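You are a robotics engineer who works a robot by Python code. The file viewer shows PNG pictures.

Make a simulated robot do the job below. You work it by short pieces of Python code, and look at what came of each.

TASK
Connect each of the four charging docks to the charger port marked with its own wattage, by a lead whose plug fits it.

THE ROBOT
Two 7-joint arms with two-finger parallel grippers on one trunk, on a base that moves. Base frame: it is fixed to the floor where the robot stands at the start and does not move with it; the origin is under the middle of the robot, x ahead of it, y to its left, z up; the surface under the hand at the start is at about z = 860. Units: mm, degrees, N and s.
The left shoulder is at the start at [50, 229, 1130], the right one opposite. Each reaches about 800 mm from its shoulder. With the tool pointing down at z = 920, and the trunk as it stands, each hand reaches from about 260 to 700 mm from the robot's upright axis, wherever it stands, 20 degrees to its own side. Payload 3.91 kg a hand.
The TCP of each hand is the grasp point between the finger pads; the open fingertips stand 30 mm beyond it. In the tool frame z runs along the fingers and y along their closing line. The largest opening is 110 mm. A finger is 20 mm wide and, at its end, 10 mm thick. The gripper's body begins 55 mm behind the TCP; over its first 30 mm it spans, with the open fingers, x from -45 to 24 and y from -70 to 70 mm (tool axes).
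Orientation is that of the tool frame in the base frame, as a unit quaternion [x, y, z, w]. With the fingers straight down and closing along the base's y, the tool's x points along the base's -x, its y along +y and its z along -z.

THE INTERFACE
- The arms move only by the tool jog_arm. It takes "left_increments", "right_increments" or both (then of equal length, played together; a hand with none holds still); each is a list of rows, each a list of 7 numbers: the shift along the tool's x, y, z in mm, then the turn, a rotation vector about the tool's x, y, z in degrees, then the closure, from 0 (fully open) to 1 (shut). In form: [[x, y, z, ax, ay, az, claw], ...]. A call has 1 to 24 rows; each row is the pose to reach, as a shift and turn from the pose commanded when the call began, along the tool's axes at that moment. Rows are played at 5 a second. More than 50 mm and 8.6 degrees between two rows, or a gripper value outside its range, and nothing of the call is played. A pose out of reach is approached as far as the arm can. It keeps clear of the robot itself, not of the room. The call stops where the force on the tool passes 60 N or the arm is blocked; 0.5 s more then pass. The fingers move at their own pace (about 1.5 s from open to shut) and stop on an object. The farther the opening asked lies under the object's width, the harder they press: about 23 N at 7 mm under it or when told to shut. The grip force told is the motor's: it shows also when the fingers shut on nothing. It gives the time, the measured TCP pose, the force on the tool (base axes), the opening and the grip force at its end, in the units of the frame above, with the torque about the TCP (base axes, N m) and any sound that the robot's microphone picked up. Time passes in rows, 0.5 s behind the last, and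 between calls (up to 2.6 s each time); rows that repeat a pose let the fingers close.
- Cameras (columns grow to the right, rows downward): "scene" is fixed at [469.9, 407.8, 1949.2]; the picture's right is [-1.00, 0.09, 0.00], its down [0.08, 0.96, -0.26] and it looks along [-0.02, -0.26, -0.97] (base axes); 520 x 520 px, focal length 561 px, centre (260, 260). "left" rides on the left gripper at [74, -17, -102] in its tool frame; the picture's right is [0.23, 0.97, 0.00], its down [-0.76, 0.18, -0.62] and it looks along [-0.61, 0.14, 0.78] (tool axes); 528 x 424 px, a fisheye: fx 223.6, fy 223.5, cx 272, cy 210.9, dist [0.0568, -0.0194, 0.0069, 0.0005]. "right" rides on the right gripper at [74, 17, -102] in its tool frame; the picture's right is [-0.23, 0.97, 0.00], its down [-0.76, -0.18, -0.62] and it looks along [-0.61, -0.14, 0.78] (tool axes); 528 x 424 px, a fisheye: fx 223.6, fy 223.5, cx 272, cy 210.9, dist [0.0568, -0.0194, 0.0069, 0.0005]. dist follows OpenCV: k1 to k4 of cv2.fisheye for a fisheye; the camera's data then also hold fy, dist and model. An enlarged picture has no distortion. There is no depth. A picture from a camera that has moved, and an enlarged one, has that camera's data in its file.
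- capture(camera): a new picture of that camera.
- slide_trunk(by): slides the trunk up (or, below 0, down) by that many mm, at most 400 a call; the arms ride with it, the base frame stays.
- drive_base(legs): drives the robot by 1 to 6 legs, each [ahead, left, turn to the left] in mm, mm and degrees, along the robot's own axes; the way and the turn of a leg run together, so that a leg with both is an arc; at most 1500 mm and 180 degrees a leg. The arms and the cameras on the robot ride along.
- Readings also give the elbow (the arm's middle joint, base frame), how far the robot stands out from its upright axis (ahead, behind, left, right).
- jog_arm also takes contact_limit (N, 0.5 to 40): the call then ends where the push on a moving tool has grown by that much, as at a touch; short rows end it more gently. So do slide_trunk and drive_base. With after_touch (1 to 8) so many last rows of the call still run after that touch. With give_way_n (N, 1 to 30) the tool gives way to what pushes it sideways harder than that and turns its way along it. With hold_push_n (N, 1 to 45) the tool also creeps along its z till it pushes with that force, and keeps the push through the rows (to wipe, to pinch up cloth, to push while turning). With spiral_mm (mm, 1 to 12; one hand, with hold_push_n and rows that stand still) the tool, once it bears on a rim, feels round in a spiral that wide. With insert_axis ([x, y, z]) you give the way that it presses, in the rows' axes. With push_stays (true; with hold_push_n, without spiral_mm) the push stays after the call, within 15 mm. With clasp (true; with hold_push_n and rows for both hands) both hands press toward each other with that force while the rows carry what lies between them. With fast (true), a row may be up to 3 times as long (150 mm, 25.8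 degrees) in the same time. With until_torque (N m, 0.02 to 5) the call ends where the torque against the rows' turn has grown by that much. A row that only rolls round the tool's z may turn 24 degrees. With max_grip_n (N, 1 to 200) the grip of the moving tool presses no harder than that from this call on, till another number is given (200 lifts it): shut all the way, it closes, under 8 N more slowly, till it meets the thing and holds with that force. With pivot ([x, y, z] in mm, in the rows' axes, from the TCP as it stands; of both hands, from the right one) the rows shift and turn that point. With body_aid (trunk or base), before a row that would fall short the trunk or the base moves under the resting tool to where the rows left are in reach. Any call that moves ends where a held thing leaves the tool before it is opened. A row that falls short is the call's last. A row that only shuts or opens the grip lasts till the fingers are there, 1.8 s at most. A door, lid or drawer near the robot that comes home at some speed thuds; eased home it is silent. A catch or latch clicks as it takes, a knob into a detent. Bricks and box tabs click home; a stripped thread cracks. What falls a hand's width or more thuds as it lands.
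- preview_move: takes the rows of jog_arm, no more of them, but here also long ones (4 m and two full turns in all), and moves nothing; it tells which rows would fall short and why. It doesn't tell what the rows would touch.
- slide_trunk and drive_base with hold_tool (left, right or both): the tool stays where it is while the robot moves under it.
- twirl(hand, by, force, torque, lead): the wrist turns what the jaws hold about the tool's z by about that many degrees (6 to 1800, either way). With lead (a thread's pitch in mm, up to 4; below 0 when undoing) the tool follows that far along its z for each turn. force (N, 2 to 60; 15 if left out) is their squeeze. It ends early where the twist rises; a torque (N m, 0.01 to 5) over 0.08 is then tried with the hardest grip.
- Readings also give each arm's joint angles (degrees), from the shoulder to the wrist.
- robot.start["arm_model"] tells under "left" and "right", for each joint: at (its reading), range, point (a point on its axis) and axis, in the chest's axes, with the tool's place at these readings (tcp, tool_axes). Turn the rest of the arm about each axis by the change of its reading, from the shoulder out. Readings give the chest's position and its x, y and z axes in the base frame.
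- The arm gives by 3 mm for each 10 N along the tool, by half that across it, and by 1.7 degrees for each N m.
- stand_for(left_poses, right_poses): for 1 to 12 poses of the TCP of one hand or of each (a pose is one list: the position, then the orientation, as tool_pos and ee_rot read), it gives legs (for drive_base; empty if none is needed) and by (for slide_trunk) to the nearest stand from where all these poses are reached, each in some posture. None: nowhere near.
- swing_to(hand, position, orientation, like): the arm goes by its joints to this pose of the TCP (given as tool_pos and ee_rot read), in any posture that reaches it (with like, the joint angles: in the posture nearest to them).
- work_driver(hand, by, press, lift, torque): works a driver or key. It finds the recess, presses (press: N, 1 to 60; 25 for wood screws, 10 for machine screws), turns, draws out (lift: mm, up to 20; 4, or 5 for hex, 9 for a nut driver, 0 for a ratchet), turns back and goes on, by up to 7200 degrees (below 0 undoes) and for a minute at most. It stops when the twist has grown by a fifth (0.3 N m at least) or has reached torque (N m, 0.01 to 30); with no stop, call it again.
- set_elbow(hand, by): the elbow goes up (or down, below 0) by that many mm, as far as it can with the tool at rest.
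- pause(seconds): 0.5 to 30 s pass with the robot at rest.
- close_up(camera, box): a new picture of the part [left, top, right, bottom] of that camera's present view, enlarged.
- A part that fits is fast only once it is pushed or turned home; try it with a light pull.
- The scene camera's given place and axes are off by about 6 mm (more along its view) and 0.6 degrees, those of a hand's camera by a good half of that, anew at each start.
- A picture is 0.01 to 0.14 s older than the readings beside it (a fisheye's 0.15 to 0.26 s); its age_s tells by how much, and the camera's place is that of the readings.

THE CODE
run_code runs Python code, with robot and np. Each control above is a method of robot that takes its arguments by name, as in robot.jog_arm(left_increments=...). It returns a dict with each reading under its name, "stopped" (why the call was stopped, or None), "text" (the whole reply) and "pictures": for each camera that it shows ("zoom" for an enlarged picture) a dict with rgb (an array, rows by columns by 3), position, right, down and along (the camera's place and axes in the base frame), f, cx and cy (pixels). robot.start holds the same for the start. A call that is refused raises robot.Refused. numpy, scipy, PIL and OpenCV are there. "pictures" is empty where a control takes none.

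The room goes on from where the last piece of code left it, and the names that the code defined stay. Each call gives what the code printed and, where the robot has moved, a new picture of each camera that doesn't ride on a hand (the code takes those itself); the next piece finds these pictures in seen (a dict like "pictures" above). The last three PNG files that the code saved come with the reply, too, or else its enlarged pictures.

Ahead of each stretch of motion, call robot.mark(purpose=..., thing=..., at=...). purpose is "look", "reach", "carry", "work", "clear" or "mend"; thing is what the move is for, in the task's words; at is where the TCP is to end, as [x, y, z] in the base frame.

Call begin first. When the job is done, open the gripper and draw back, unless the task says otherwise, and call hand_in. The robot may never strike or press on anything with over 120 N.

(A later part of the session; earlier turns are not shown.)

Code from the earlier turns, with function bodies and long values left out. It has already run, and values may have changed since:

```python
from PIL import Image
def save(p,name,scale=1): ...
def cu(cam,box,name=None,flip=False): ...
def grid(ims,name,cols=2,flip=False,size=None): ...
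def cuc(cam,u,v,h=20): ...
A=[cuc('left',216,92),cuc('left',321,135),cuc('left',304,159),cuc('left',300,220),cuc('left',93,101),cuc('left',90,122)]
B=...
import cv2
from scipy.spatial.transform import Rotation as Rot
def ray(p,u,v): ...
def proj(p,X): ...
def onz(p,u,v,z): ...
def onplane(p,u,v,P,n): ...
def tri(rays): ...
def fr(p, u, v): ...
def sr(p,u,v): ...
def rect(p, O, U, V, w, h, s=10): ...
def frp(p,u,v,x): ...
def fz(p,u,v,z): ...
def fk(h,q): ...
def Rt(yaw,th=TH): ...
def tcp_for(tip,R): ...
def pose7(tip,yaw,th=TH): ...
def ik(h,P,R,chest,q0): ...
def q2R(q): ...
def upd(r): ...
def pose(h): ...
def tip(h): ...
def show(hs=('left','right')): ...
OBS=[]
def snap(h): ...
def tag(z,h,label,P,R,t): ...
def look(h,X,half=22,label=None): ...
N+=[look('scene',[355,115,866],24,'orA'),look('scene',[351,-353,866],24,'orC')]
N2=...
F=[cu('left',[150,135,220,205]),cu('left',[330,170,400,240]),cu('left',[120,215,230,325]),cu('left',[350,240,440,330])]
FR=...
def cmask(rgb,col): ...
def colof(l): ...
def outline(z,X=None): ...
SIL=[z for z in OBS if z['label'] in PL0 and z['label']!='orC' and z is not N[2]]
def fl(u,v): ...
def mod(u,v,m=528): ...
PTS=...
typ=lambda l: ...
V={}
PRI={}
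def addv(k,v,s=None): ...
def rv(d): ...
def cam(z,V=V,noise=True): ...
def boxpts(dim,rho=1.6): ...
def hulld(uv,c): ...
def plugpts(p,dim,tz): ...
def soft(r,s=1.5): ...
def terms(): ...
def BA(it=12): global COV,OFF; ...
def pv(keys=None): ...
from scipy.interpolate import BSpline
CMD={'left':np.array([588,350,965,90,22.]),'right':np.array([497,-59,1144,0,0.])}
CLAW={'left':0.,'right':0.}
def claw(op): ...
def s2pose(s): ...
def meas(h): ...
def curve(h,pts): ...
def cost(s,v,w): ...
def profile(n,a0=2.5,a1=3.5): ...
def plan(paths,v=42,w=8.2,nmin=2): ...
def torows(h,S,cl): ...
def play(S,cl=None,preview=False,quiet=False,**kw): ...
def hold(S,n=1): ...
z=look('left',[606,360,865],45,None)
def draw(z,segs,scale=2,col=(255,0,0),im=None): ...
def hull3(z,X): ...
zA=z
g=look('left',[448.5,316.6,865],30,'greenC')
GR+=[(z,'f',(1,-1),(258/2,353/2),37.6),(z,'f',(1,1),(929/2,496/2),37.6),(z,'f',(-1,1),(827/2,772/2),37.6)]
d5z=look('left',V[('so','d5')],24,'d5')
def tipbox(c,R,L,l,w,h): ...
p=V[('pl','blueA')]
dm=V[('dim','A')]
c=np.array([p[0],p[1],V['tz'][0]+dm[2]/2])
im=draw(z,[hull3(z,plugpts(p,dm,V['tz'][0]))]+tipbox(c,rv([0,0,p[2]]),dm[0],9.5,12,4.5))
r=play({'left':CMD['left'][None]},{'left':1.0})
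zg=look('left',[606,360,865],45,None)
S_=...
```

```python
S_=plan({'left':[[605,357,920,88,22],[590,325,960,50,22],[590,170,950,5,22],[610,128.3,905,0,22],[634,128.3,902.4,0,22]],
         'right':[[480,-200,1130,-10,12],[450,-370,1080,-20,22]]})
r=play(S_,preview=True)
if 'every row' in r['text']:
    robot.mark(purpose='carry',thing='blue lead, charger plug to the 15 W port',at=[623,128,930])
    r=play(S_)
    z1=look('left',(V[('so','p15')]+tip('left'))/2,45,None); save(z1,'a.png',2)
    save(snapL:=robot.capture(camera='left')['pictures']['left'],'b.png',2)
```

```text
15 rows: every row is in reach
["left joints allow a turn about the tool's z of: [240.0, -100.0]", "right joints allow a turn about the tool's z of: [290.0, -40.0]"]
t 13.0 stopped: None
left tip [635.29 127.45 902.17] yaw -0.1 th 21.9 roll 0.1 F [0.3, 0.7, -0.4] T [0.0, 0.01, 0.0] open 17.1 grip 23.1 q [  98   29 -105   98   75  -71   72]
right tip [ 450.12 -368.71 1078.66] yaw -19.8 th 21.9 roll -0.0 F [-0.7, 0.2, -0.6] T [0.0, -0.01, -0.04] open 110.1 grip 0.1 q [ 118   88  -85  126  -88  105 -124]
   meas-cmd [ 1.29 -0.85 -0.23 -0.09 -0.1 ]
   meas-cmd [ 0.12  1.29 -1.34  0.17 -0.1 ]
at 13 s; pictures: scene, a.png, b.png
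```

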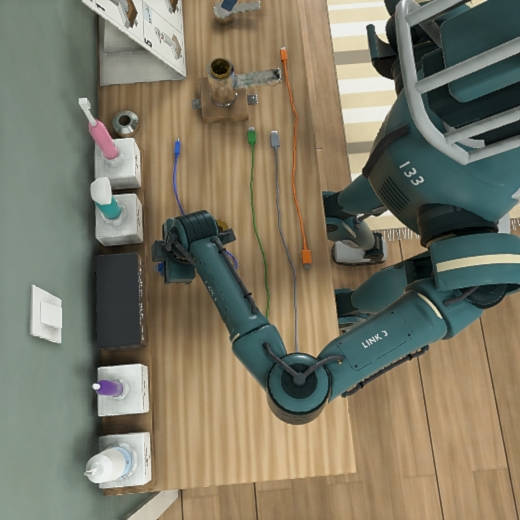

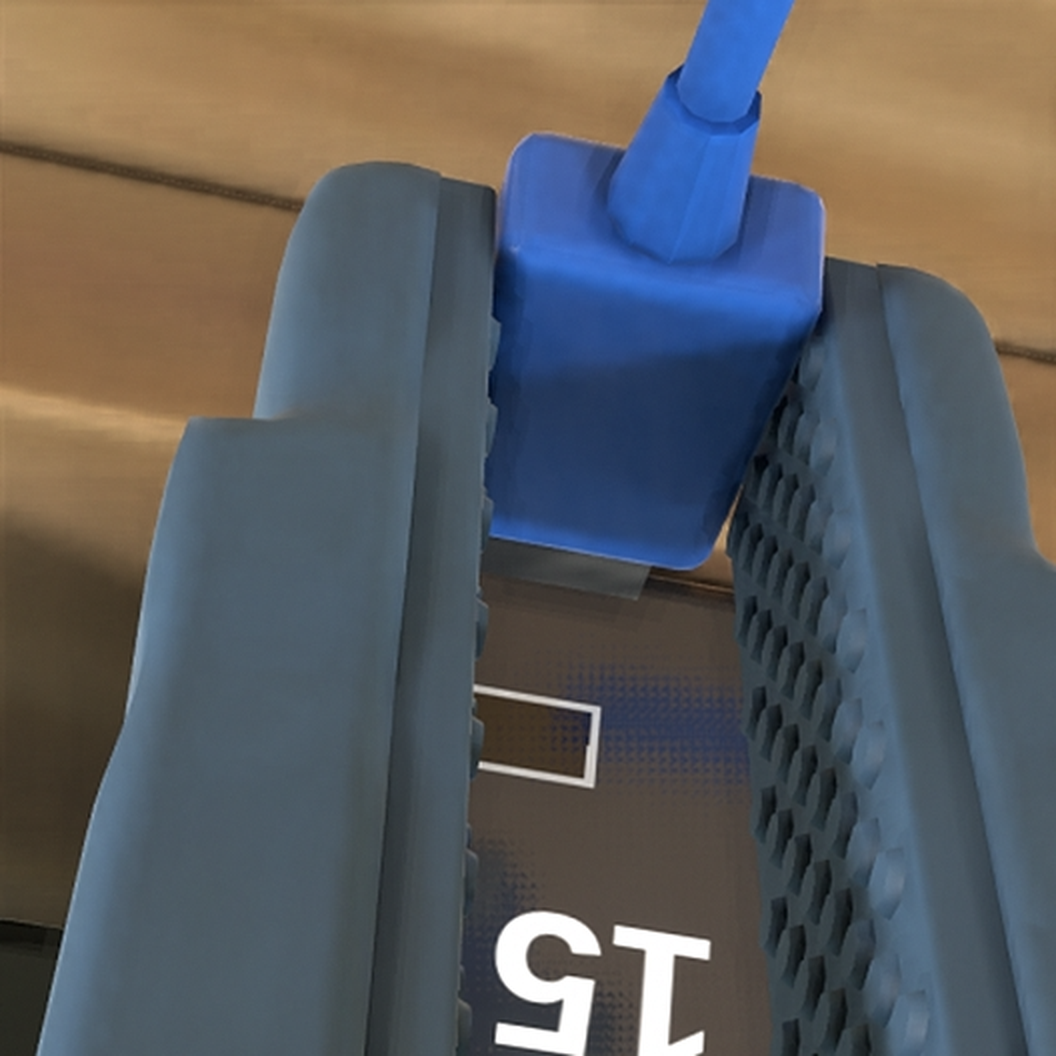

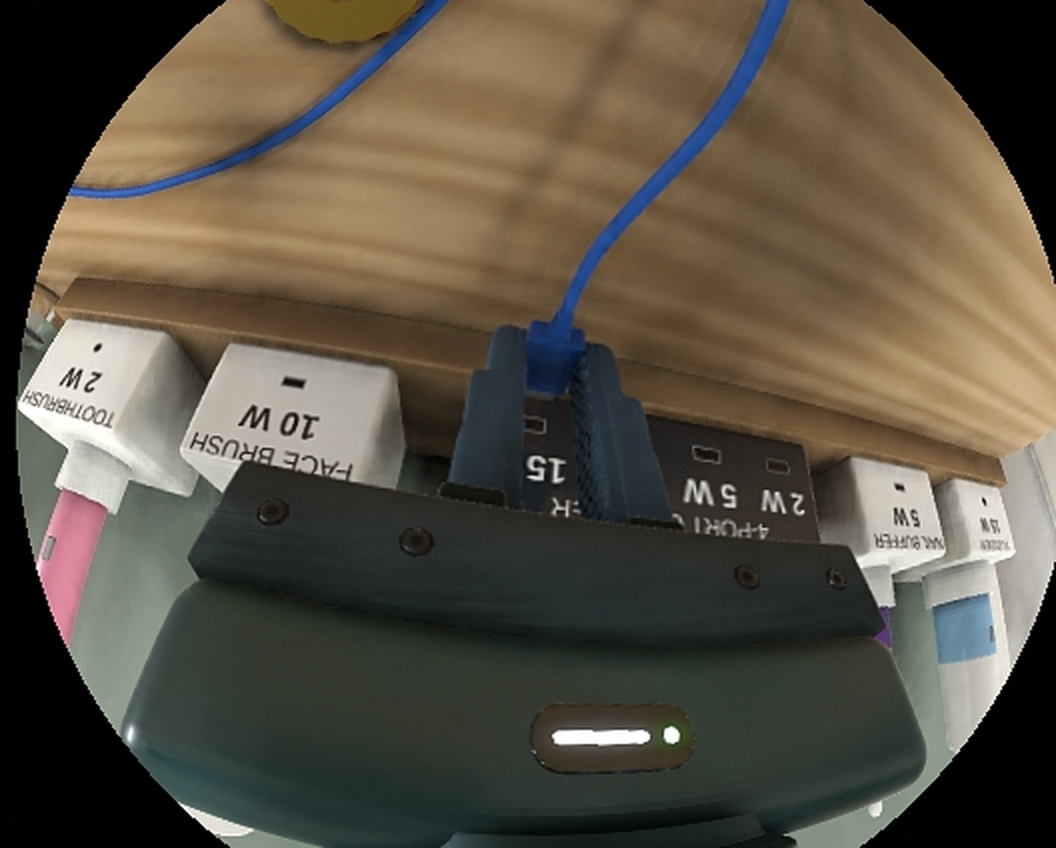

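```python
def socket(h,l,half=18,add=True):
    X=V[('so',l)].copy(); z=look(h,X,half,l); c=cam(z); s=20
    im=np.array(rect(c,X,[0,-1,0],[0,0,-1],22,14,s)); g=cv2.GaussianBlur(cv2.cvtColor(im,cv2.COLOR_RGB2GRAY),(0,0),2).astype(float)
    bg=np.median(np.r_[g[:10].ravel(),g[-10:].ravel()])
    if l[0]=='d': m=(g<0.6*bg+0.4*g.min()-0.15*(bg-g.min())).astype(np.uint8)
    else: m=(g>(bg+np.percentile(g,99))/2).astype(np.uint8)
    cs=cv2.findContours(m,cv2.RETR_EXTERNAL,cv2.CHAIN_APPROX_NONE)[0]; cc=max(cs,key=lambda q:cv2.contourArea(cv2.convexHull(q))); hl=cv2.convexHull(cc)
    M=cv2.moments(hl); cx,cy=M['m10']/M['m00'],M['m01']/M['m00']; x,y,w,hh=cv2.boundingRect(hl)
    Y=X+np.array([0,-(cx-(22*s-1)/2)/s,-(cy-(14*s-1)/2)/s]); uv=proj(c,Y)
    print(l,Y,'off',Y-X,'size',w/s,hh/s)
    im=im.copy(); cv2.polylines(im,[hl],True,(255,0,0),1)
    if add: PTS.append((z,l,uv))
    return Image.fromarray(im)
ims=[socket('left',l) for l in ['d2','d10','p5','p2','d5','d15']]
grid(ims,'a.png',3)
rect(cam(z1),V[('so','p15')],[0,-1,0],[0,0,-1],30,20,30).save('b.png')
```

```text
d2 [677.81 -94.5  902.54] off [ 0.   -2.08  0.81] size 4.8 4.7
d10 [677.98  26.13 902.62] off [ 0.   -1.8   1.77] size 9.8 3.75
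p5 [678.26 212.85 902.71] off [0.   0.37 0.43] size 14.65 6.95
p2 [679.22 255.81 902.22] off [0.   1.29 0.88] size 14.75 7.05
d5 [678.82 357.78 902.58] off [0.   1.14 0.71] size 9.8 3.8
d15 [679.01 478.21 902.61] off [0.   1.54 0.75] size 6.9 6.7
at 13 s; pictures: a.png, b.png
```

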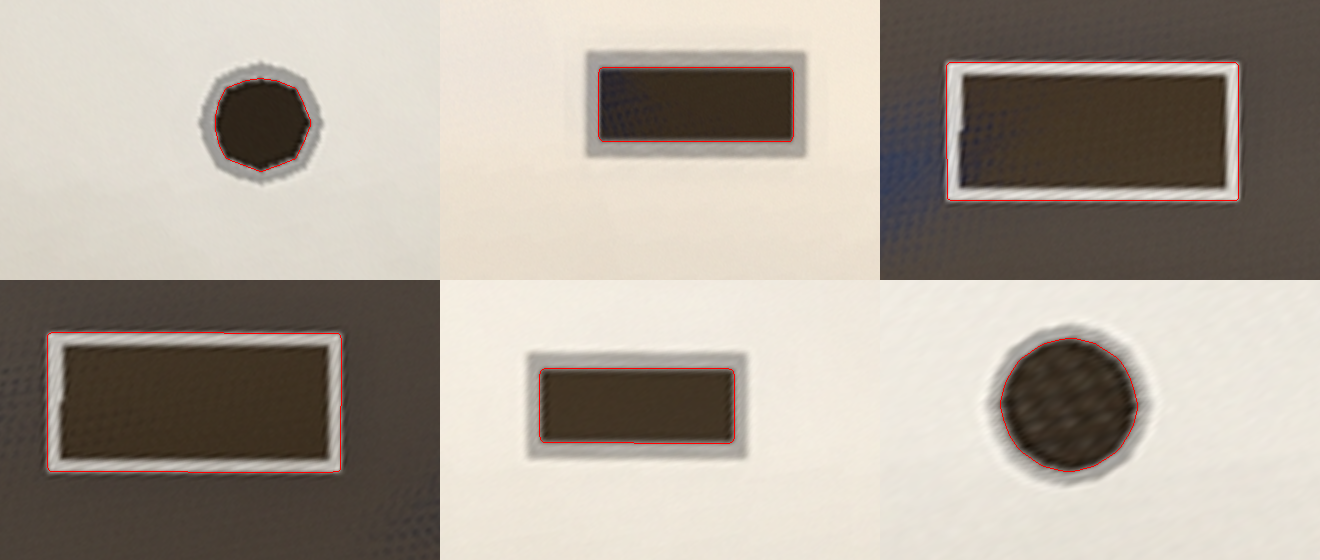

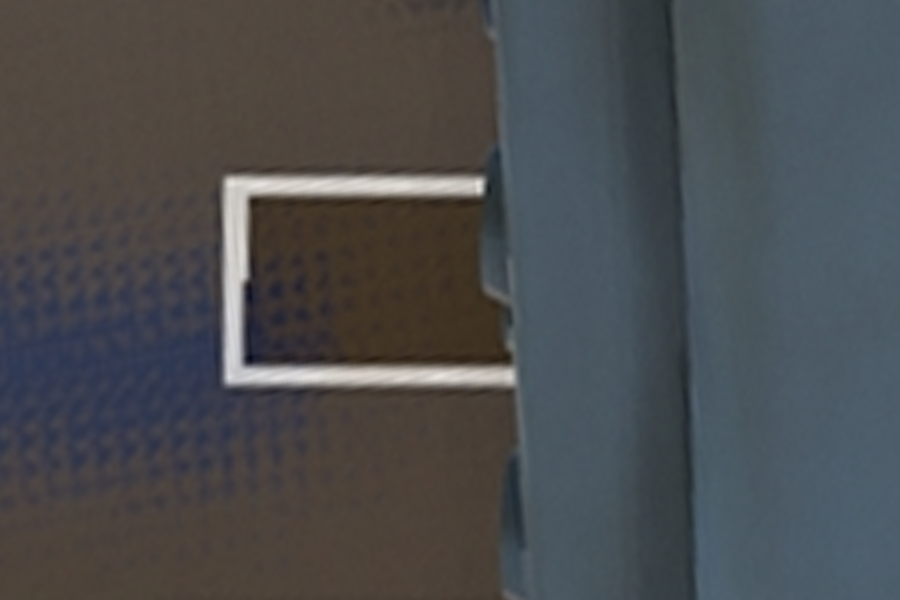

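```python
X=V[('so','p15')]+np.array([0,7.52-7.32,0.62]); PTS.append((z1,'p15',proj(cam(z1),X)))
_terms0=terms
addv('line',[678.3,902,0,42],[5,5,0.3,2])
def terms():
    T=_terms0()
    for l in ['d2','d10','d5','d15','p2','p5','p10','p15']:
        T.append(([('so',l),'line'],lambda l=l:np.array([(V[('so',l)][0]-V['line'][0]-np.radians(V['line'][2])*(V[('so',l)][1]-190))/(.05 if l[0]=='p' else .2),(V[('so',l)][2]-V['line'][1])/.08])))
    ps=['p15','p10','p5','p2']
    T.append(([('so',l) for l in ps]+['line'],lambda:(np.diff([V[('so',l)][1] for l in ps])-V['line'][3])/.05))
    return T
PRI[('dim','A')]=(np.array([28,18,10.]),np.array([1,1,1.]))
PRI[('m','scene')]=(np.zeros(6),np.array([10,10,15,.8,.8,.8]))
BA(); pv([k for k in V if k[0] in('m','so','n','dim')]+['tz','line'])
print([np.round(proj(cam(z),V[('so',l)])-uv,1).tolist() for z,l,uv in PTS])
def truepose(z):
    n=V.get(('n',z['hand'],z['t']),np.zeros(6)); return z['P']+n[:3],rv(n[3:])@z['R']
P,R=truepose(zA); p=V[('pl','blueA')]; c=np.array([p[0],p[1],V['tz'][0]+V[('dim','A')][2]/2])
print('plug centre rel. fingertip at grasp',c-(P+30*R[:,2]))
P,R=truepose(z1); print('true tip now',P+30*R[:,2], CMD['left'])
```

```text
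cost 361.83344294383903 step 0.016478633343068236
('m', 'left') [ 0.74 -1.92  2.18 -0.28  0.11  0.28] +- [0.28 0.19 0.52 0.05 0.08 0.07]
('m', 'right') [-1.66 -1.59 -0.16 -0.43  0.18  0.09] +- [0.28 0.21 0.53 0.07 0.08 0.08]
('m', 'scene') [25.22 -4.57 22.76  0.56  1.16 -0.14] +- [2.33 2.04 1.44 0.11 0.12 0.06]
('dim', 'A') [28.01 17.43  9.48] +- [0.17 0.09 0.23]
('dim', 'C') [28.53 13.18  9.71] +- [0.26 0.18 0.23]
('dim', 'blueB') [28.19 13.26  9.44] +- [0.34 0.24 0.44]
('dim', 'greyB') [27.85 12.12 12.45] +- [0.39 0.24 0.78]
('so', 'd2') [677.25 -92.36 902.5 ] +- [0.6  0.51 0.6 ]
('so', 'd10') [677.28  27.31 902.55] +- [0.51 0.41 0.6 ]
('so', 'd5') [678.42 356.28 902.54] +- [0.37 0.48 0.59]
('so', 'd15') [678.67 476.07 902.51] +- [0.43 0.62 0.6 ]
('so', 'p2') [678.12 254.4  902.53] +- [0.38 0.4  0.6 ]
('so', 'p5') [678.   212.46 902.53] +- [0.39 0.38 0.6 ]
('so', 'p10') [677.89 170.52 902.54] +- [0.4  0.37 0.6 ]
('so', 'p15') [677.76 128.58 902.52] +- [0.43 0.38 0.6 ]
('n', 'left', 0) [-0.14 -0.45  0.19 -0.02  0.   -0.05] +- [0.41 0.39 0.37 0.06 0.07 0.05]
('n', 'right', 0) [ 0.12  0.17 -0.03  0.08 -0.   -0.08] +- [0.39 0.41 0.4  0.07 0.07 0.06]
('n', 'left', 6.3) [-0.4  -0.46 -0.39 -0.01 -0.05  0.07] +- [0.34 0.33 0.29 0.07 0.07 0.06]
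('n', 'right', 6.3) [ 0.02  0.15  0.43  0.01 -0.01  0.03] +- [0.41 0.4  0.34 0.07 0.07 0.06]
('n', 'left', 8.7) [-0.14  0.39  0.41 -0.    0.12 -0.04] +- [0.33 0.33 0.3  0.08 0.06 0.07]
('n', 'left', 13.0) [ 0.57  0.27 -0.63 -0.    0.01  0.01] +- [0.35 0.32 0.3  0.05 0.08 0.05]
tz [860.44] +- [0.62]
line [677.93 902.53   0.16  41.94] +- [0.39 0.59 0.07 0.08]
[[0.2, -1.0], [0.4, -1.8], [-0.4, 1.5], [0.3, -2.6], [-0.7, 0.7], [0.9, 0.7], [-0.9, 0.7], [0.4, 0.4], [0.1, 0.2], [1.8, -0.1], [-0.1, -0.3], [0.1, 0.6], [0.6, -0.2], [0.5, 0.4], [1.5, 0.2], [0.1, -0.9], [-0.1, 0.3], [1.2, 0.3], [-0.3, 0.5], [-0.1, 0.4], [0.1, -0.4], [-0.4, 0.4], [0.9, -0.5], [-0.2, 0.0], [-0.1, 0.0], [0.1, 0.1], [0.1, -0.2], [-0.8, 0.1]]
plug centre rel. fingertip at grasp [ 0.03 -0.65 -0.62]
true tip now [635.86 127.72 901.54] [634.  128.3 902.4   0.   22. ]
at 13 s; pictures: none, as the robot has not moved
```

```python
TIPS=dict(A=(9,12,4.5),C=(7,8.4,2.5),blueB=(9.5,5.5,5.5),greyB=(14,3.5,3.5))
DIM=dict(A=(28,18,9.6),C=(28,13,9.6),blueB=(28,13,9.6),greyB=(28,13,9.6))
def inhand(z,ty,off,pitch=0,scale=2,sock=None):
    P,R=truepose(z); Rp=R@Rt(0).T@rv([0,pitch,0]); c=P+30*R[:,2]+R@Rt(0).T@np.array(off,float); dm=DIM[ty]; l,w,h=TIPS[ty]
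    im=draw(z,[hull3(z,boxpts(dm)@Rp.T+c)]+tipbox(c,Rp,dm[0],l,w,h)[1:],scale)
    top=np.array([[a*(dm[0]/2-.5),b*(dm[1]/2-.5),dm[2]/2-.4] for a,b in[(1,1),(-1,1),(-1,-1),(1,-1)]])@Rp.T+c
    im=draw(z,[top[1:3]],scale,(255,255,0),im)
    T=c+Rp@np.array([dm[0]/2+l,0,0])
    if sock:
        s=V[('so',sock)]; land=np.array([s[0],T[1],T[2]])
        im=draw(z,[land+np.array([[0,a*w/2,b*h/2] for a,b in[(1,1),(-1,1),(-1,-1),(1,-1),(1,1)]])],scale,(0,255,0),im)
        print('socket - plug tip',s-T)
    return Image.fromarray(im),T
inhand(zg,'A',[-0.3,0.2,-0.6])[0].save('a.png')
inhand(z1,'A',[-0.3,0.2,-0.6],sock='p15')[0].save('b.png')
```

```text
socket - plug tip [19.2   0.69  1.63]
at 13 s; pictures: a.png, b.png
```

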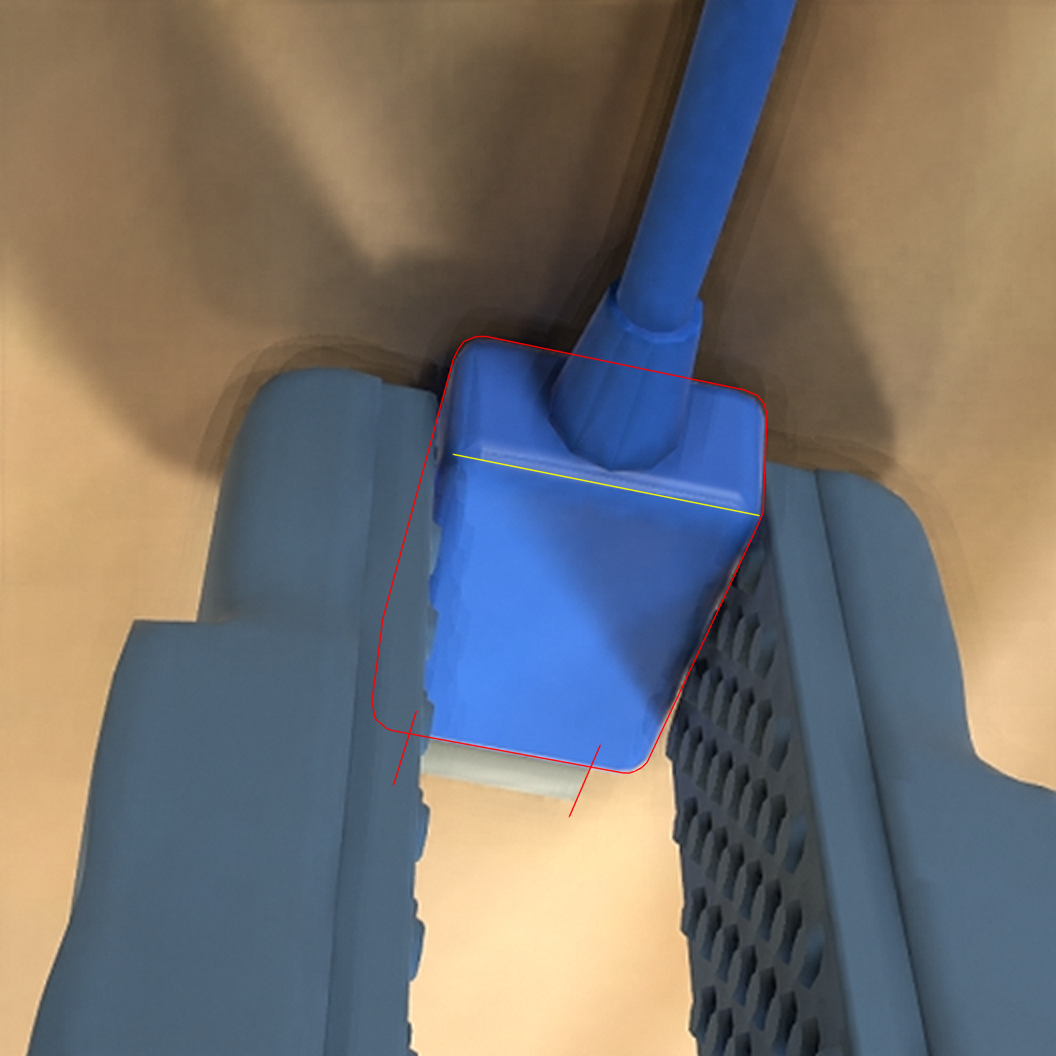

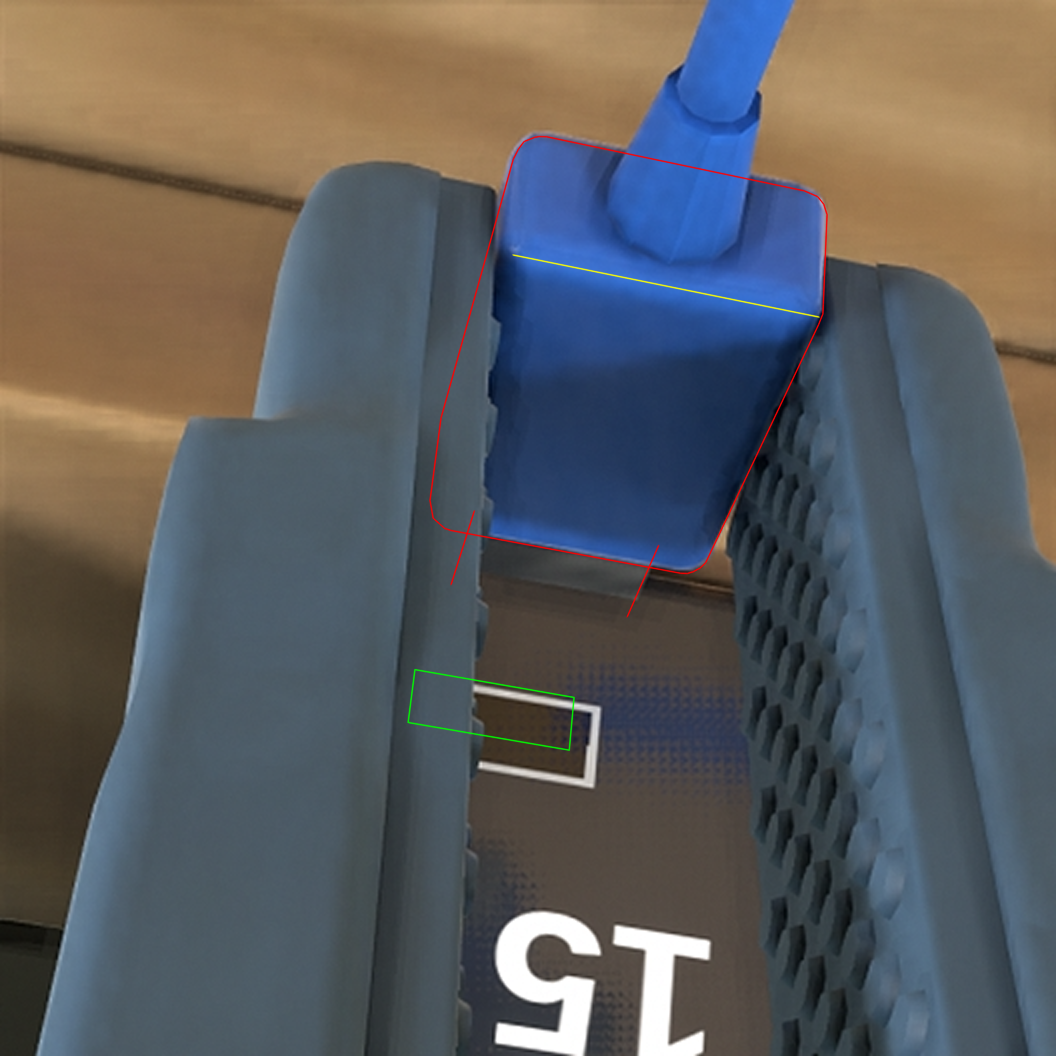

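```python
def line(h,steps):
    return {h:np.array([CMD[h]+np.r_[s,0,0] for s in np.array(steps,float)])}
robot.mark(purpose='work',thing='blue lead, charger plug into the 15 W port',at=[653,129,931])
c0=CMD['left'].copy(); m0=meas('left')
S_=line('left',[[3,.6,1.2],[8,.8,1.6],[13,.8,1.6],[16,.8,1.6],[18,.8,1.6],[19.5,.8,1.6],[21,.8,1.6],[22.5,.8,1.6],[24,.8,1.6],[25.5,.8,1.6],[27,.8,1.6],[28.2,.8,1.6],[29.2,.8,1.6],[30.2,.8,1.6]])
r=play(S_,contact_limit=12); print(r['text']); print('moved',meas('left')-m0)
z2=look('left',tip('left')+[10,0,0],45,None); inhand(z2,'A',[-0.3,0.2,-0.6],sock='p15')[0].save('a.png')
```

```text
["left joints allow a turn about the tool's z of: [240.0, -110.0]"]
t 16.0 stopped: None
left tip [661.51 128.79 902.65] yaw -0.1 th 21.3 roll 0.0 F [-8.7, -0.5, -0.3] T [-0.03, 0.27, -0.01] open 17.1 grip 23.1 q [  97   27 -104   90   77  -70   67]
   meas-cmd [-2.69 -0.31 -1.35 -0.11 -0.68]
time: 16.0
left_tool_pos: [650.6, 128.8, 930.6]
left_ee_rot: [0.001, 0.983, 0.0, 0.185]
left_ft_force: [-8.7, -0.5, -0.3]
left_wrist_torque: [-0.03, 0.27, -0.01]
left_opening: 17.1
left_grip_force: 23.1
left_joint angles: [97.3, 27.2, -104.0, 90.1, 76.8, -70.1, 66.7]
left_elbow: [424.2, 379.4, 1160.9]
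right_tool_pos: [441.1, -367.0, 1107.6]
right_ee_rot: [0.169, 0.967, -0.033, 0.187]
right_ft_force: [0.3, 0.2, -0.3]
right_wrist_torque: [0.02, 0.0, -0.01]
right_opening: 110.1
right_grip_force: 0.0
right_joint angles: [118.3, 87.5, -84.8, 126.0, -88.1, 104.8, -123.6]
right_elbow: [167.9, -511.6, 1143.0]
left joints allow a turn about the tool's z of: [240.0, -110.0]
trunk travel left (down, up): [-350.0, 153.0]
robot x, y, heading: [90.8, 24.9, -0.1]
stands out: [580.0, 295.0, 421.0, 600.0]
chest position: [89.0, 24.8, 1130.0]
chest axes: [[1.0, 0.0001, 0.0009], [-0.0001, 1.0, 0.0], [-0.0009, 0.0, 1.0]]
moved [26.22  1.34  0.49 -0.02 -0.58]
socket - plug tip [-6.44 -0.36  0.74]
at 16 s; pictures: scene, a.png
```

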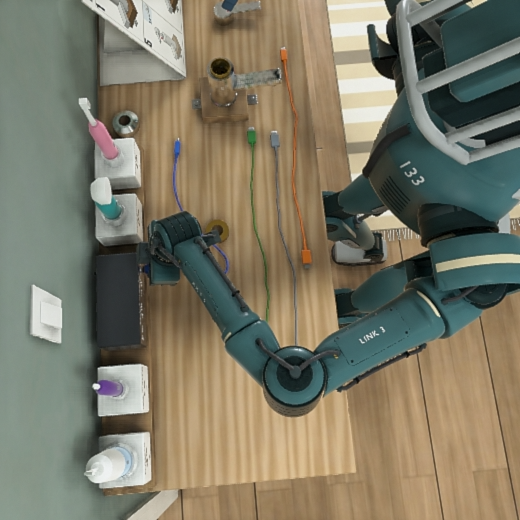

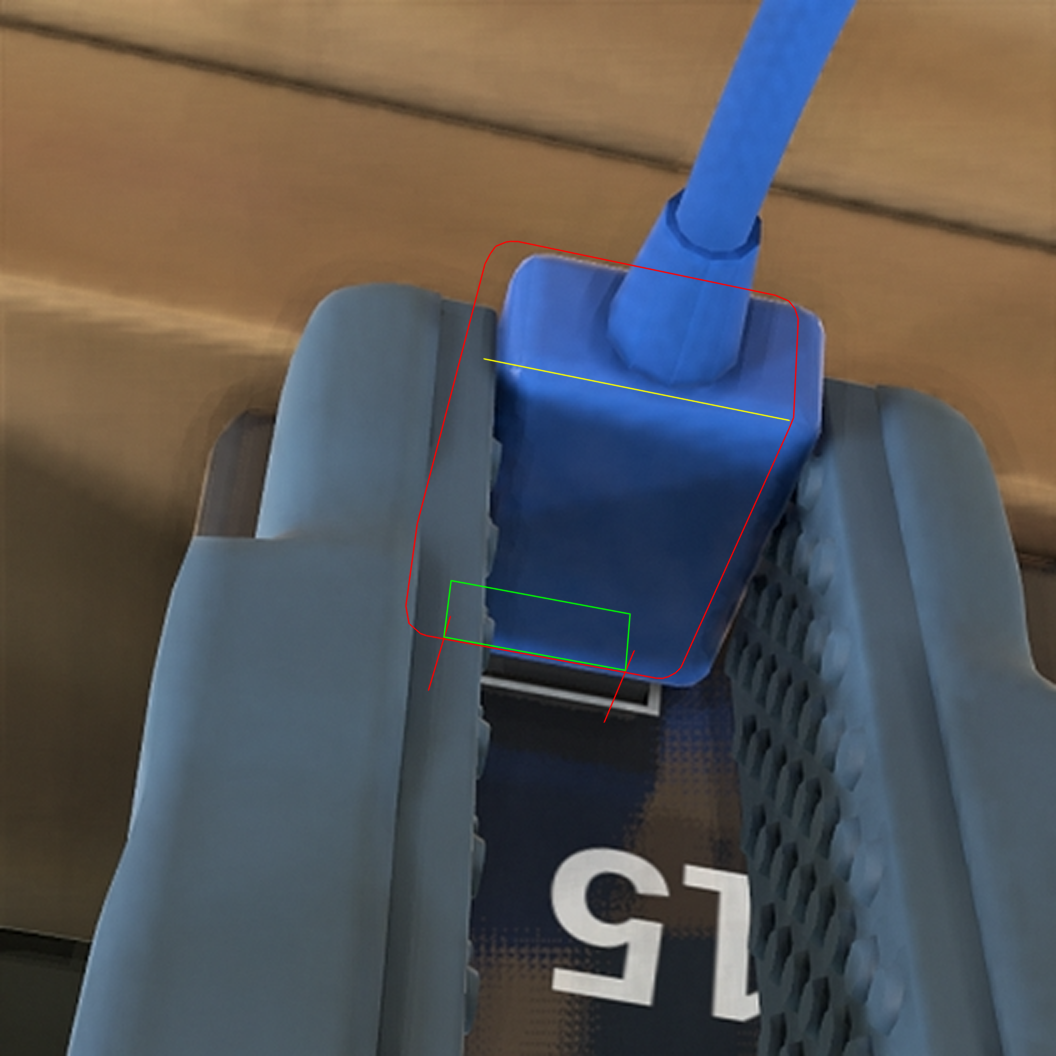

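```python
for z in [A[0],N[0],zA,zg,z1,z2,B[0],N2[3]]:
    print(z['hand'],z['t'],z['R'].T@(z['position']-z['P']),np.round(z['R'].T@z['along'],4).tolist(),np.round(z['R'].T@z['right'],4).tolist())
MT={}
for h,zs in dict(left=[A[0],N[0],zA,z1],right=[B[0],N2[3]]).items():
    MT[h]=(np.mean([z['R'].T@(z['position']-z['P']) for z in zs],0),Rot.from_matrix([z['R'].T@np.c_[z['right'],z['down'],z['along']] for z in zs]).mean().as_matrix())
print(MT)
def fixpose(z):
    t,Rm=MT[z['hand']]; R=Rot.from_matrix(np.c_[z['right'],z['down'],z['along']]).as_matrix()@Rm.T; z['R']=R; z['P']=z['position']-R@t; return z
fixpose(z2); print(z2['P']+30*z2['R'][:,2])
inhand(z2,'A',[-0.3,0.2,-0.6],sock='p15')[0].save('a.png')
c=cam(z2); 
for x in [677.76]:
    print('port corner',onplane(c,660/2,715/2,[x,0,0],[1,0,0]),'expected',V[('so','p15')]+[0,7.32,3.5])
```

```text
left 0 [  72.53  -16.46 -101.  ] [-0.6042, 0.1415, 0.7842] [0.2266, 0.974, -0.0012]
left 6.3 [  72.94  -17.6  -100.79] [-0.6071, 0.1411, 0.782] [0.228, 0.9737, 0.0012]
left 8.7 [  73.69  -17.14 -101.19] [-0.6065, 0.1403, 0.7827] [0.2255, 0.9742, 0.0002]
left 9.4 [  73.69  -17.14 -101.19] [-0.6065, 0.1402, 0.7827] [0.2255, 0.9742, 0.0002]
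left 13.0 [  74.75  -17.71 -102.2 ] [-0.6071, 0.1432, 0.7816] [0.2292, 0.9734, -0.0003]
left 16.0 [  74.22  -15.98 -102.39] [-0.6074, 0.1431, 0.7815] [0.2278, 0.9738, -0.0013]
right 0 [  73.7   17.5 -101.1] [-0.6071, -0.1417, 0.7819] [-0.2263, 0.9741, 0.0007]
right 6.3 [ 72.8  16.9 -99.4] [-0.6065, -0.1418, 0.7824] [-0.2304, 0.9731, -0.0022]
{'left': (array([  73.47,  -17.23, -101.3 ]), array([[ 0.23, -0.76, -0.61],
       [ 0.97,  0.18,  0.14],
       [-0.  , -0.62,  0.78]])), 'right': (array([  73.25,   17.2 , -100.25]), array([[-0.23, -0.76, -0.61],
       [ 0.97, -0.18, -0.14],
       [-0.  , -0.62,  0.78]]))}
[660.54 130.28 903.6 ]
socket - plug tip [-5.47 -1.88 -0.24]
port corner [677.76 137.51 907.05] expected [677.76 135.9  906.02]
at 16 s; pictures: a.png
```

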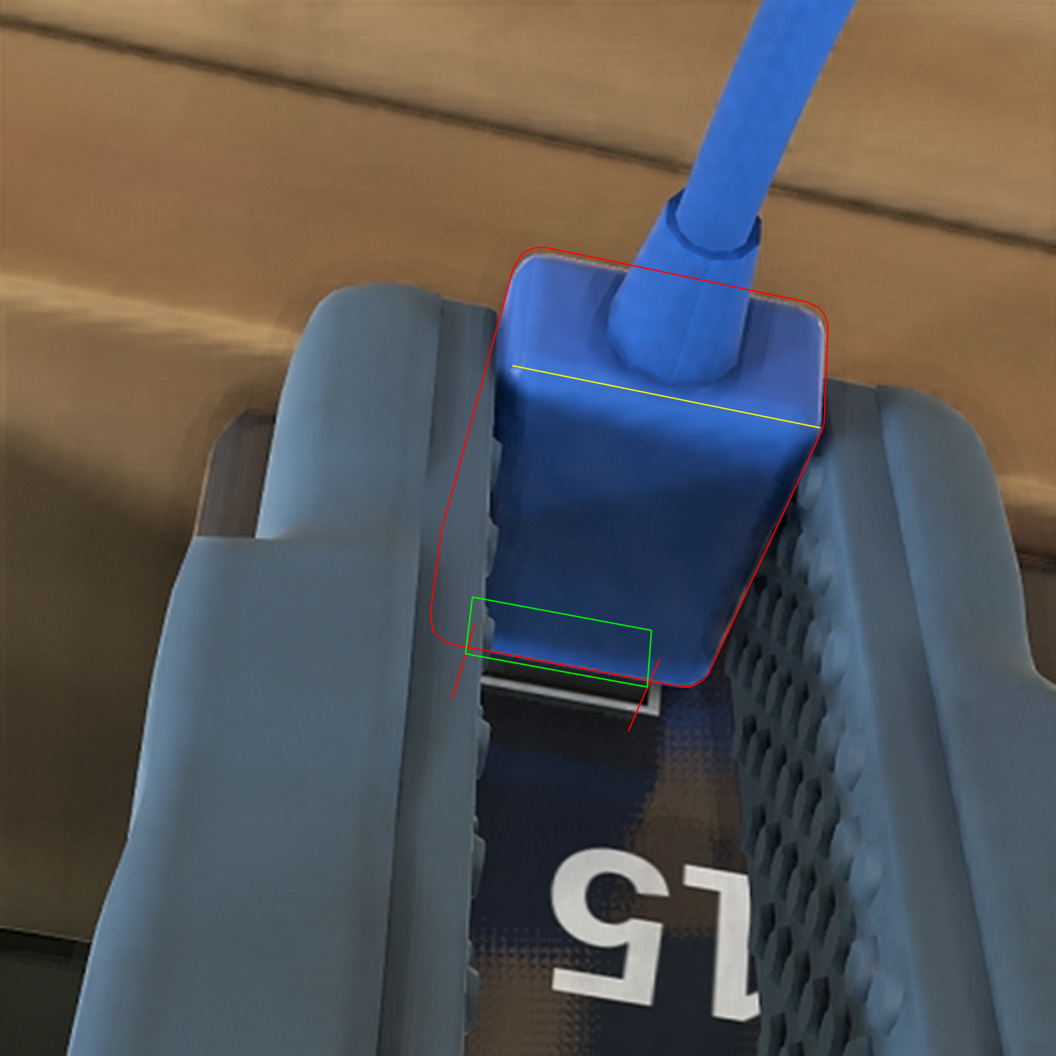

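```python
MT['left']=(np.array([74,-17,-102.]),MT['left'][1]); MT['right']=(np.array([74,17,-102.]),MT['right'][1])
z2['P'],z2['R']=pose('left')
def fix(z):
    if z['hand']=='scene' or z.get('fixed'): return z
    t,Rm=MT[z['hand']]; Rc=Rot.from_matrix(np.c_[z['right'],z['down'],z['along']]).as_matrix()@Rm.T
    R=Rot.from_matrix([Rc,z['R']]).mean().as_matrix(); P=(z['P']+z['position']-R@t)/2
    z.update(P=P,R=R,position=P+R@t,right=R@Rm[:,0],down=R@Rm[:,1],along=R@Rm[:,2],fixed=True); return z
for z in OBS+F+FR: fix(z)
_look0=look
def look(h,X,half=22,label=None): return fix(_look0(h,X,half,label))
# the 15 W port as seen now
c=cam(z2); Y=onplane(c,660/2,715/2,V[('so','p15')],[1,0,0])-[0,7.32,3.5]; PTS.append((z2,'p15',proj(c,Y)))
ims=[socket('left',l) for l in ['d10','p5','p2']]
BA(); pv([k for k in V if k[0] in('m','so','n','dim')]+['tz','line','fin','scr'])
P,R=truepose(zA); p=V[('pl','blueA')]; c=np.array([p[0],p[1],V['tz'][0]+V[('dim','A')][2]/2])
print('plug centre rel. fingertip at grasp',c-(P+30*R[:,2]))
for z in [zA,z1,z2]:
    P,R=truepose(z); print(P+30*R[:,2])
a=inhand(z1,'A',[-0.3,0.0,-0.6],sock='p15')[0]; b=inhand(z2,'A',[-0.3,0.0,-0.6],sock='p15')[0]; grid([a,b],'a.png',2,size=800)
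```

```text
d10 [677.28  28.81 903.5 ] off [0.   1.5  0.95] size 9.6 3.7
p5 [678.   212.47 903.48] off [0.   0.01 0.94] size 14.45 6.9
p2 [678.12 253.99 903.48] off [ 0.   -0.41  0.95] size 14.4 6.9
cost 360.7011692303399 step 0.020135117390483126
('m', 'left') [ 0.18 -2.77  2.38 -0.33  0.1   0.19] +- [0.27 0.19 0.5  0.05 0.08 0.06]
('m', 'right') [-2.15 -1.7   1.56 -0.5   0.04  0.11] +- [0.27 0.2  0.51 0.07 0.08 0.08]
('m', 'scene') [25.23 -7.84 24.44  0.73  1.14 -0.07] +- [2.34 2.04 1.4  0.11 0.12 0.06]
('dim', 'A') [27.97 17.42  9.53] +- [0.17 0.09 0.23]
('dim', 'C') [28.46 13.19  9.74] +- [0.26 0.19 0.23]
('dim', 'blueB') [28.26 13.25  9.44] +- [0.35 0.24 0.44]
('dim', 'greyB') [27.87 12.17 12.23] +- [0.38 0.23 0.77]
('so', 'd2') [678.35 -92.31 902.66] +- [0.57 0.46 0.56]
('so', 'd10') [678.33  27.32 902.72] +- [0.48 0.36 0.56]
('so', 'd5') [679.13 356.53 902.71] +- [0.36 0.44 0.56]
('so', 'd15') [679.27 476.51 902.68] +- [0.42 0.59 0.56]
('so', 'p2') [678.93 254.49 902.7 ] +- [0.36 0.36 0.56]
('so', 'p5') [678.84 212.55 902.7 ] +- [0.37 0.33 0.56]
('so', 'p10') [678.76 170.62 902.71] +- [0.38 0.32 0.56]
('so', 'p15') [678.67 128.69 902.67] +- [0.4  0.32 0.56]
('n', 'left', 0) [ 0.01 -0.33 -0.19  0.02  0.03 -0.05] +- [0.41 0.38 0.37 0.06 0.07 0.05]
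('n', 'right', 0) [ 0.1   0.1   0.24  0.05 -0.01  0.  ] +- [0.39 0.41 0.4  0.07 0.07 0.06]
('n', 'left', 6.3) [-0.04 -0.31 -0.36  0.01 -0.08  0.07] +- [0.33 0.33 0.28 0.07 0.07 0.06]
('n', 'right', 6.3) [ 0.1   0.07  0.43  0.   -0.02  0.01] +- [0.4  0.39 0.34 0.07 0.07 0.06]
('n', 'left', 8.7) [ 0.1   0.16  0.27 -0.    0.14 -0.07] +- [0.33 0.32 0.27 0.08 0.06 0.07]
('n', 'left', 13.0) [ 0.53  0.68 -0.37  0.    0.    0.03] +- [0.29 0.27 0.26 0.04 0.08 0.05]
('n', 'left', 16.0) [-0.75 -0.28 -0.03  0.03  0.01  0.01] +- [0.3  0.29 0.27 0.05 0.08 0.06]
tz [860.52] +- [0.59]
line [678.8  902.7    0.11  41.93] +- [0.37 0.56 0.07 0.08]
fin [ 9.94 29.75  1.  ] +- [0.09 0.47 0.15]
scr [ 23.33 -64.65  25.34  46.23] +- [0.35 0.52 0.2  0.33]
plug centre rel. fingertip at grasp [ 0.32 -0.55 -0.06]
[606.04 359.51 865.34]
[635.47 127.84 901.8 ]
[660.62 129.1  902.82]
socket - plug tip [20.5   0.85  1.5 ]
socket - plug tip [-4.64 -0.39  0.71]
at 16 s; pictures: a.png
```

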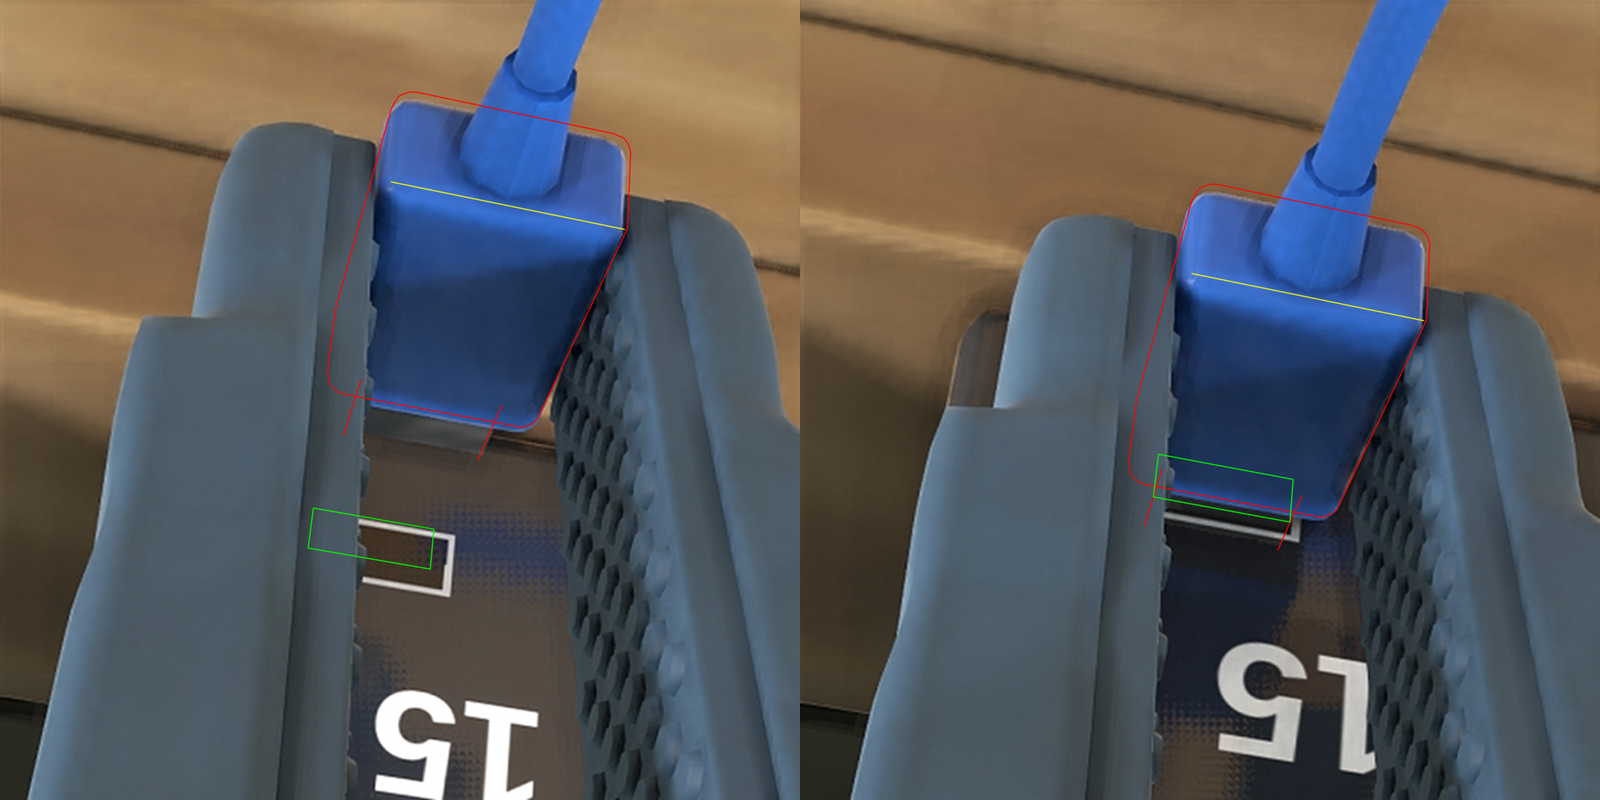

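```python
OFFH=[0,-0.1,-0.15]
S_=hold(line('left',[[1.5,0,0],[3,0,0],[4.5,0,0],[5.5,0,0],[6.5,0,0]]),2)
r=play(S_,contact_limit=12); print([l for l in r['text'].split('\n') if 'left_mean' in l or 'sound' in l])
z3=look('left',tip('left')+[10,0,0],45,None)
ims=[socket('left',l) for l in ['d10','p5','p2']]
BA(); a,T=inhand(z3,'A',OFFH,sock='p15'); a.save('a.png')
```

```text
["left joints allow a turn about the tool's z of: [240.0, -110.0]", 'heard: snap']
t 17.6 stopped: None
left tip [663.94 128.44 903.09] yaw -0.2 th 21.0 roll 0.2 F [-12.9, 1.1, -0.2] T [0.02, 0.36, 0.0] open 17.1 grip 23.0 q [  97   26 -104   88   78  -70   65]
   meas-cmd [-6.76 -0.66 -0.91 -0.2  -1.02]
['left_mean force: [-12.46, 1.0, -0.73]']
d10 [678.33  26.15 902.27] off [ 0.   -1.17 -0.45] size 9.85 3.8
p5 [678.84 213.5  902.1 ] off [ 0.    0.95 -0.6 ] size 14.7 7.0
p2 [678.93 255.91 902.05] off [ 0.    1.42 -0.65] size 14.75 7.0
cost 370.612736813319 step 0.009740112694209326
socket - plug tip [-9.98 -0.28  0.3 ]
at 18 s; pictures: scene, a.png
```

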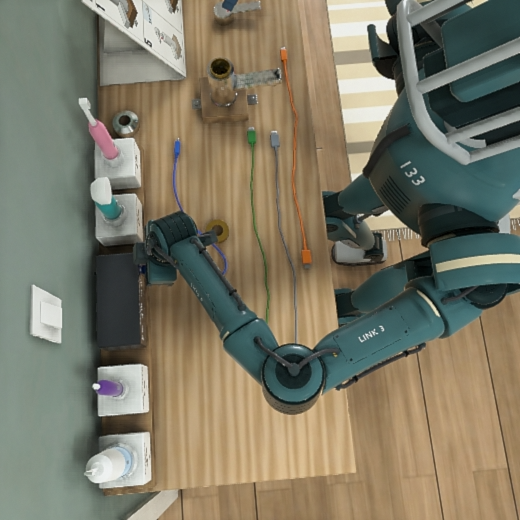

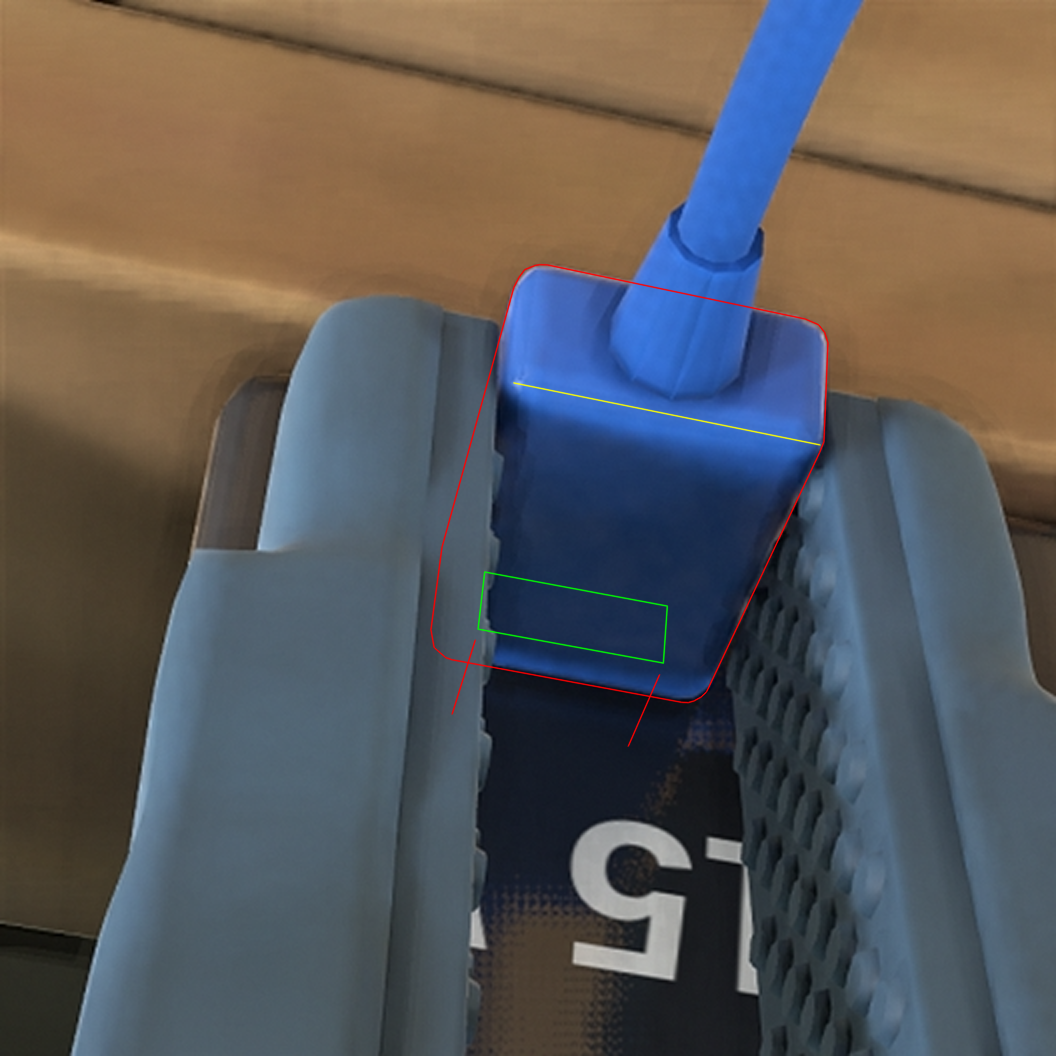

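```python
def mf(r,h): return r.get(h+'_mean force')
P,R=truepose(z3); print(P+30*R[:,2])
robot.mark(purpose='work',thing='blue lead, light pull on the charger plug',at=[653,129,931])
r=play(hold(line('left',[[-3.5,0,0],[-6.0,0,0],[-6.8,0,0]]),2)); print(mf(r,'left'))
z4=look('left',tip('left')+[10,0,0],45,None)
ims=[socket('left',l) for l in ['d10','p5','p2']]
BA(); a,T=inhand(z4,'A',OFFH,sock='p15'); a.save('a.png')
```

```text
[665.37 129.11 902.97]
["left joints allow a turn about the tool's z of: [240.0, -110.0]"]
t 18.7 stopped: None
left tip [663.89 128.46 902.77] yaw 0.0 th 21.9 roll 0.1 F [1.9, 0.2, -2.7] T [-0.03, 0.05, -0.05] open 17.1 grip 23.5 q [  97   27 -104   90   76  -70   67]
   meas-cmd [-0.01 -0.64 -1.23  0.02 -0.1 ]
[1.79, -0.89, -2.18]
d10 [678.01  26.2  902.43] off [ 0.   -1.12 -0.34] size 9.75 3.8
p5 [678.57 212.77 902.12] off [ 0.    0.28 -0.63] size 14.65 6.95
p2 [678.67 255.12 902.04] off [ 0.   0.7 -0.7] size 14.7 7.0
cost 377.3864321750766 step 0.00965885931630878
socket - plug tip [-10.02  -0.23   0.19]
at 19 s; pictures: scene, a.png
```

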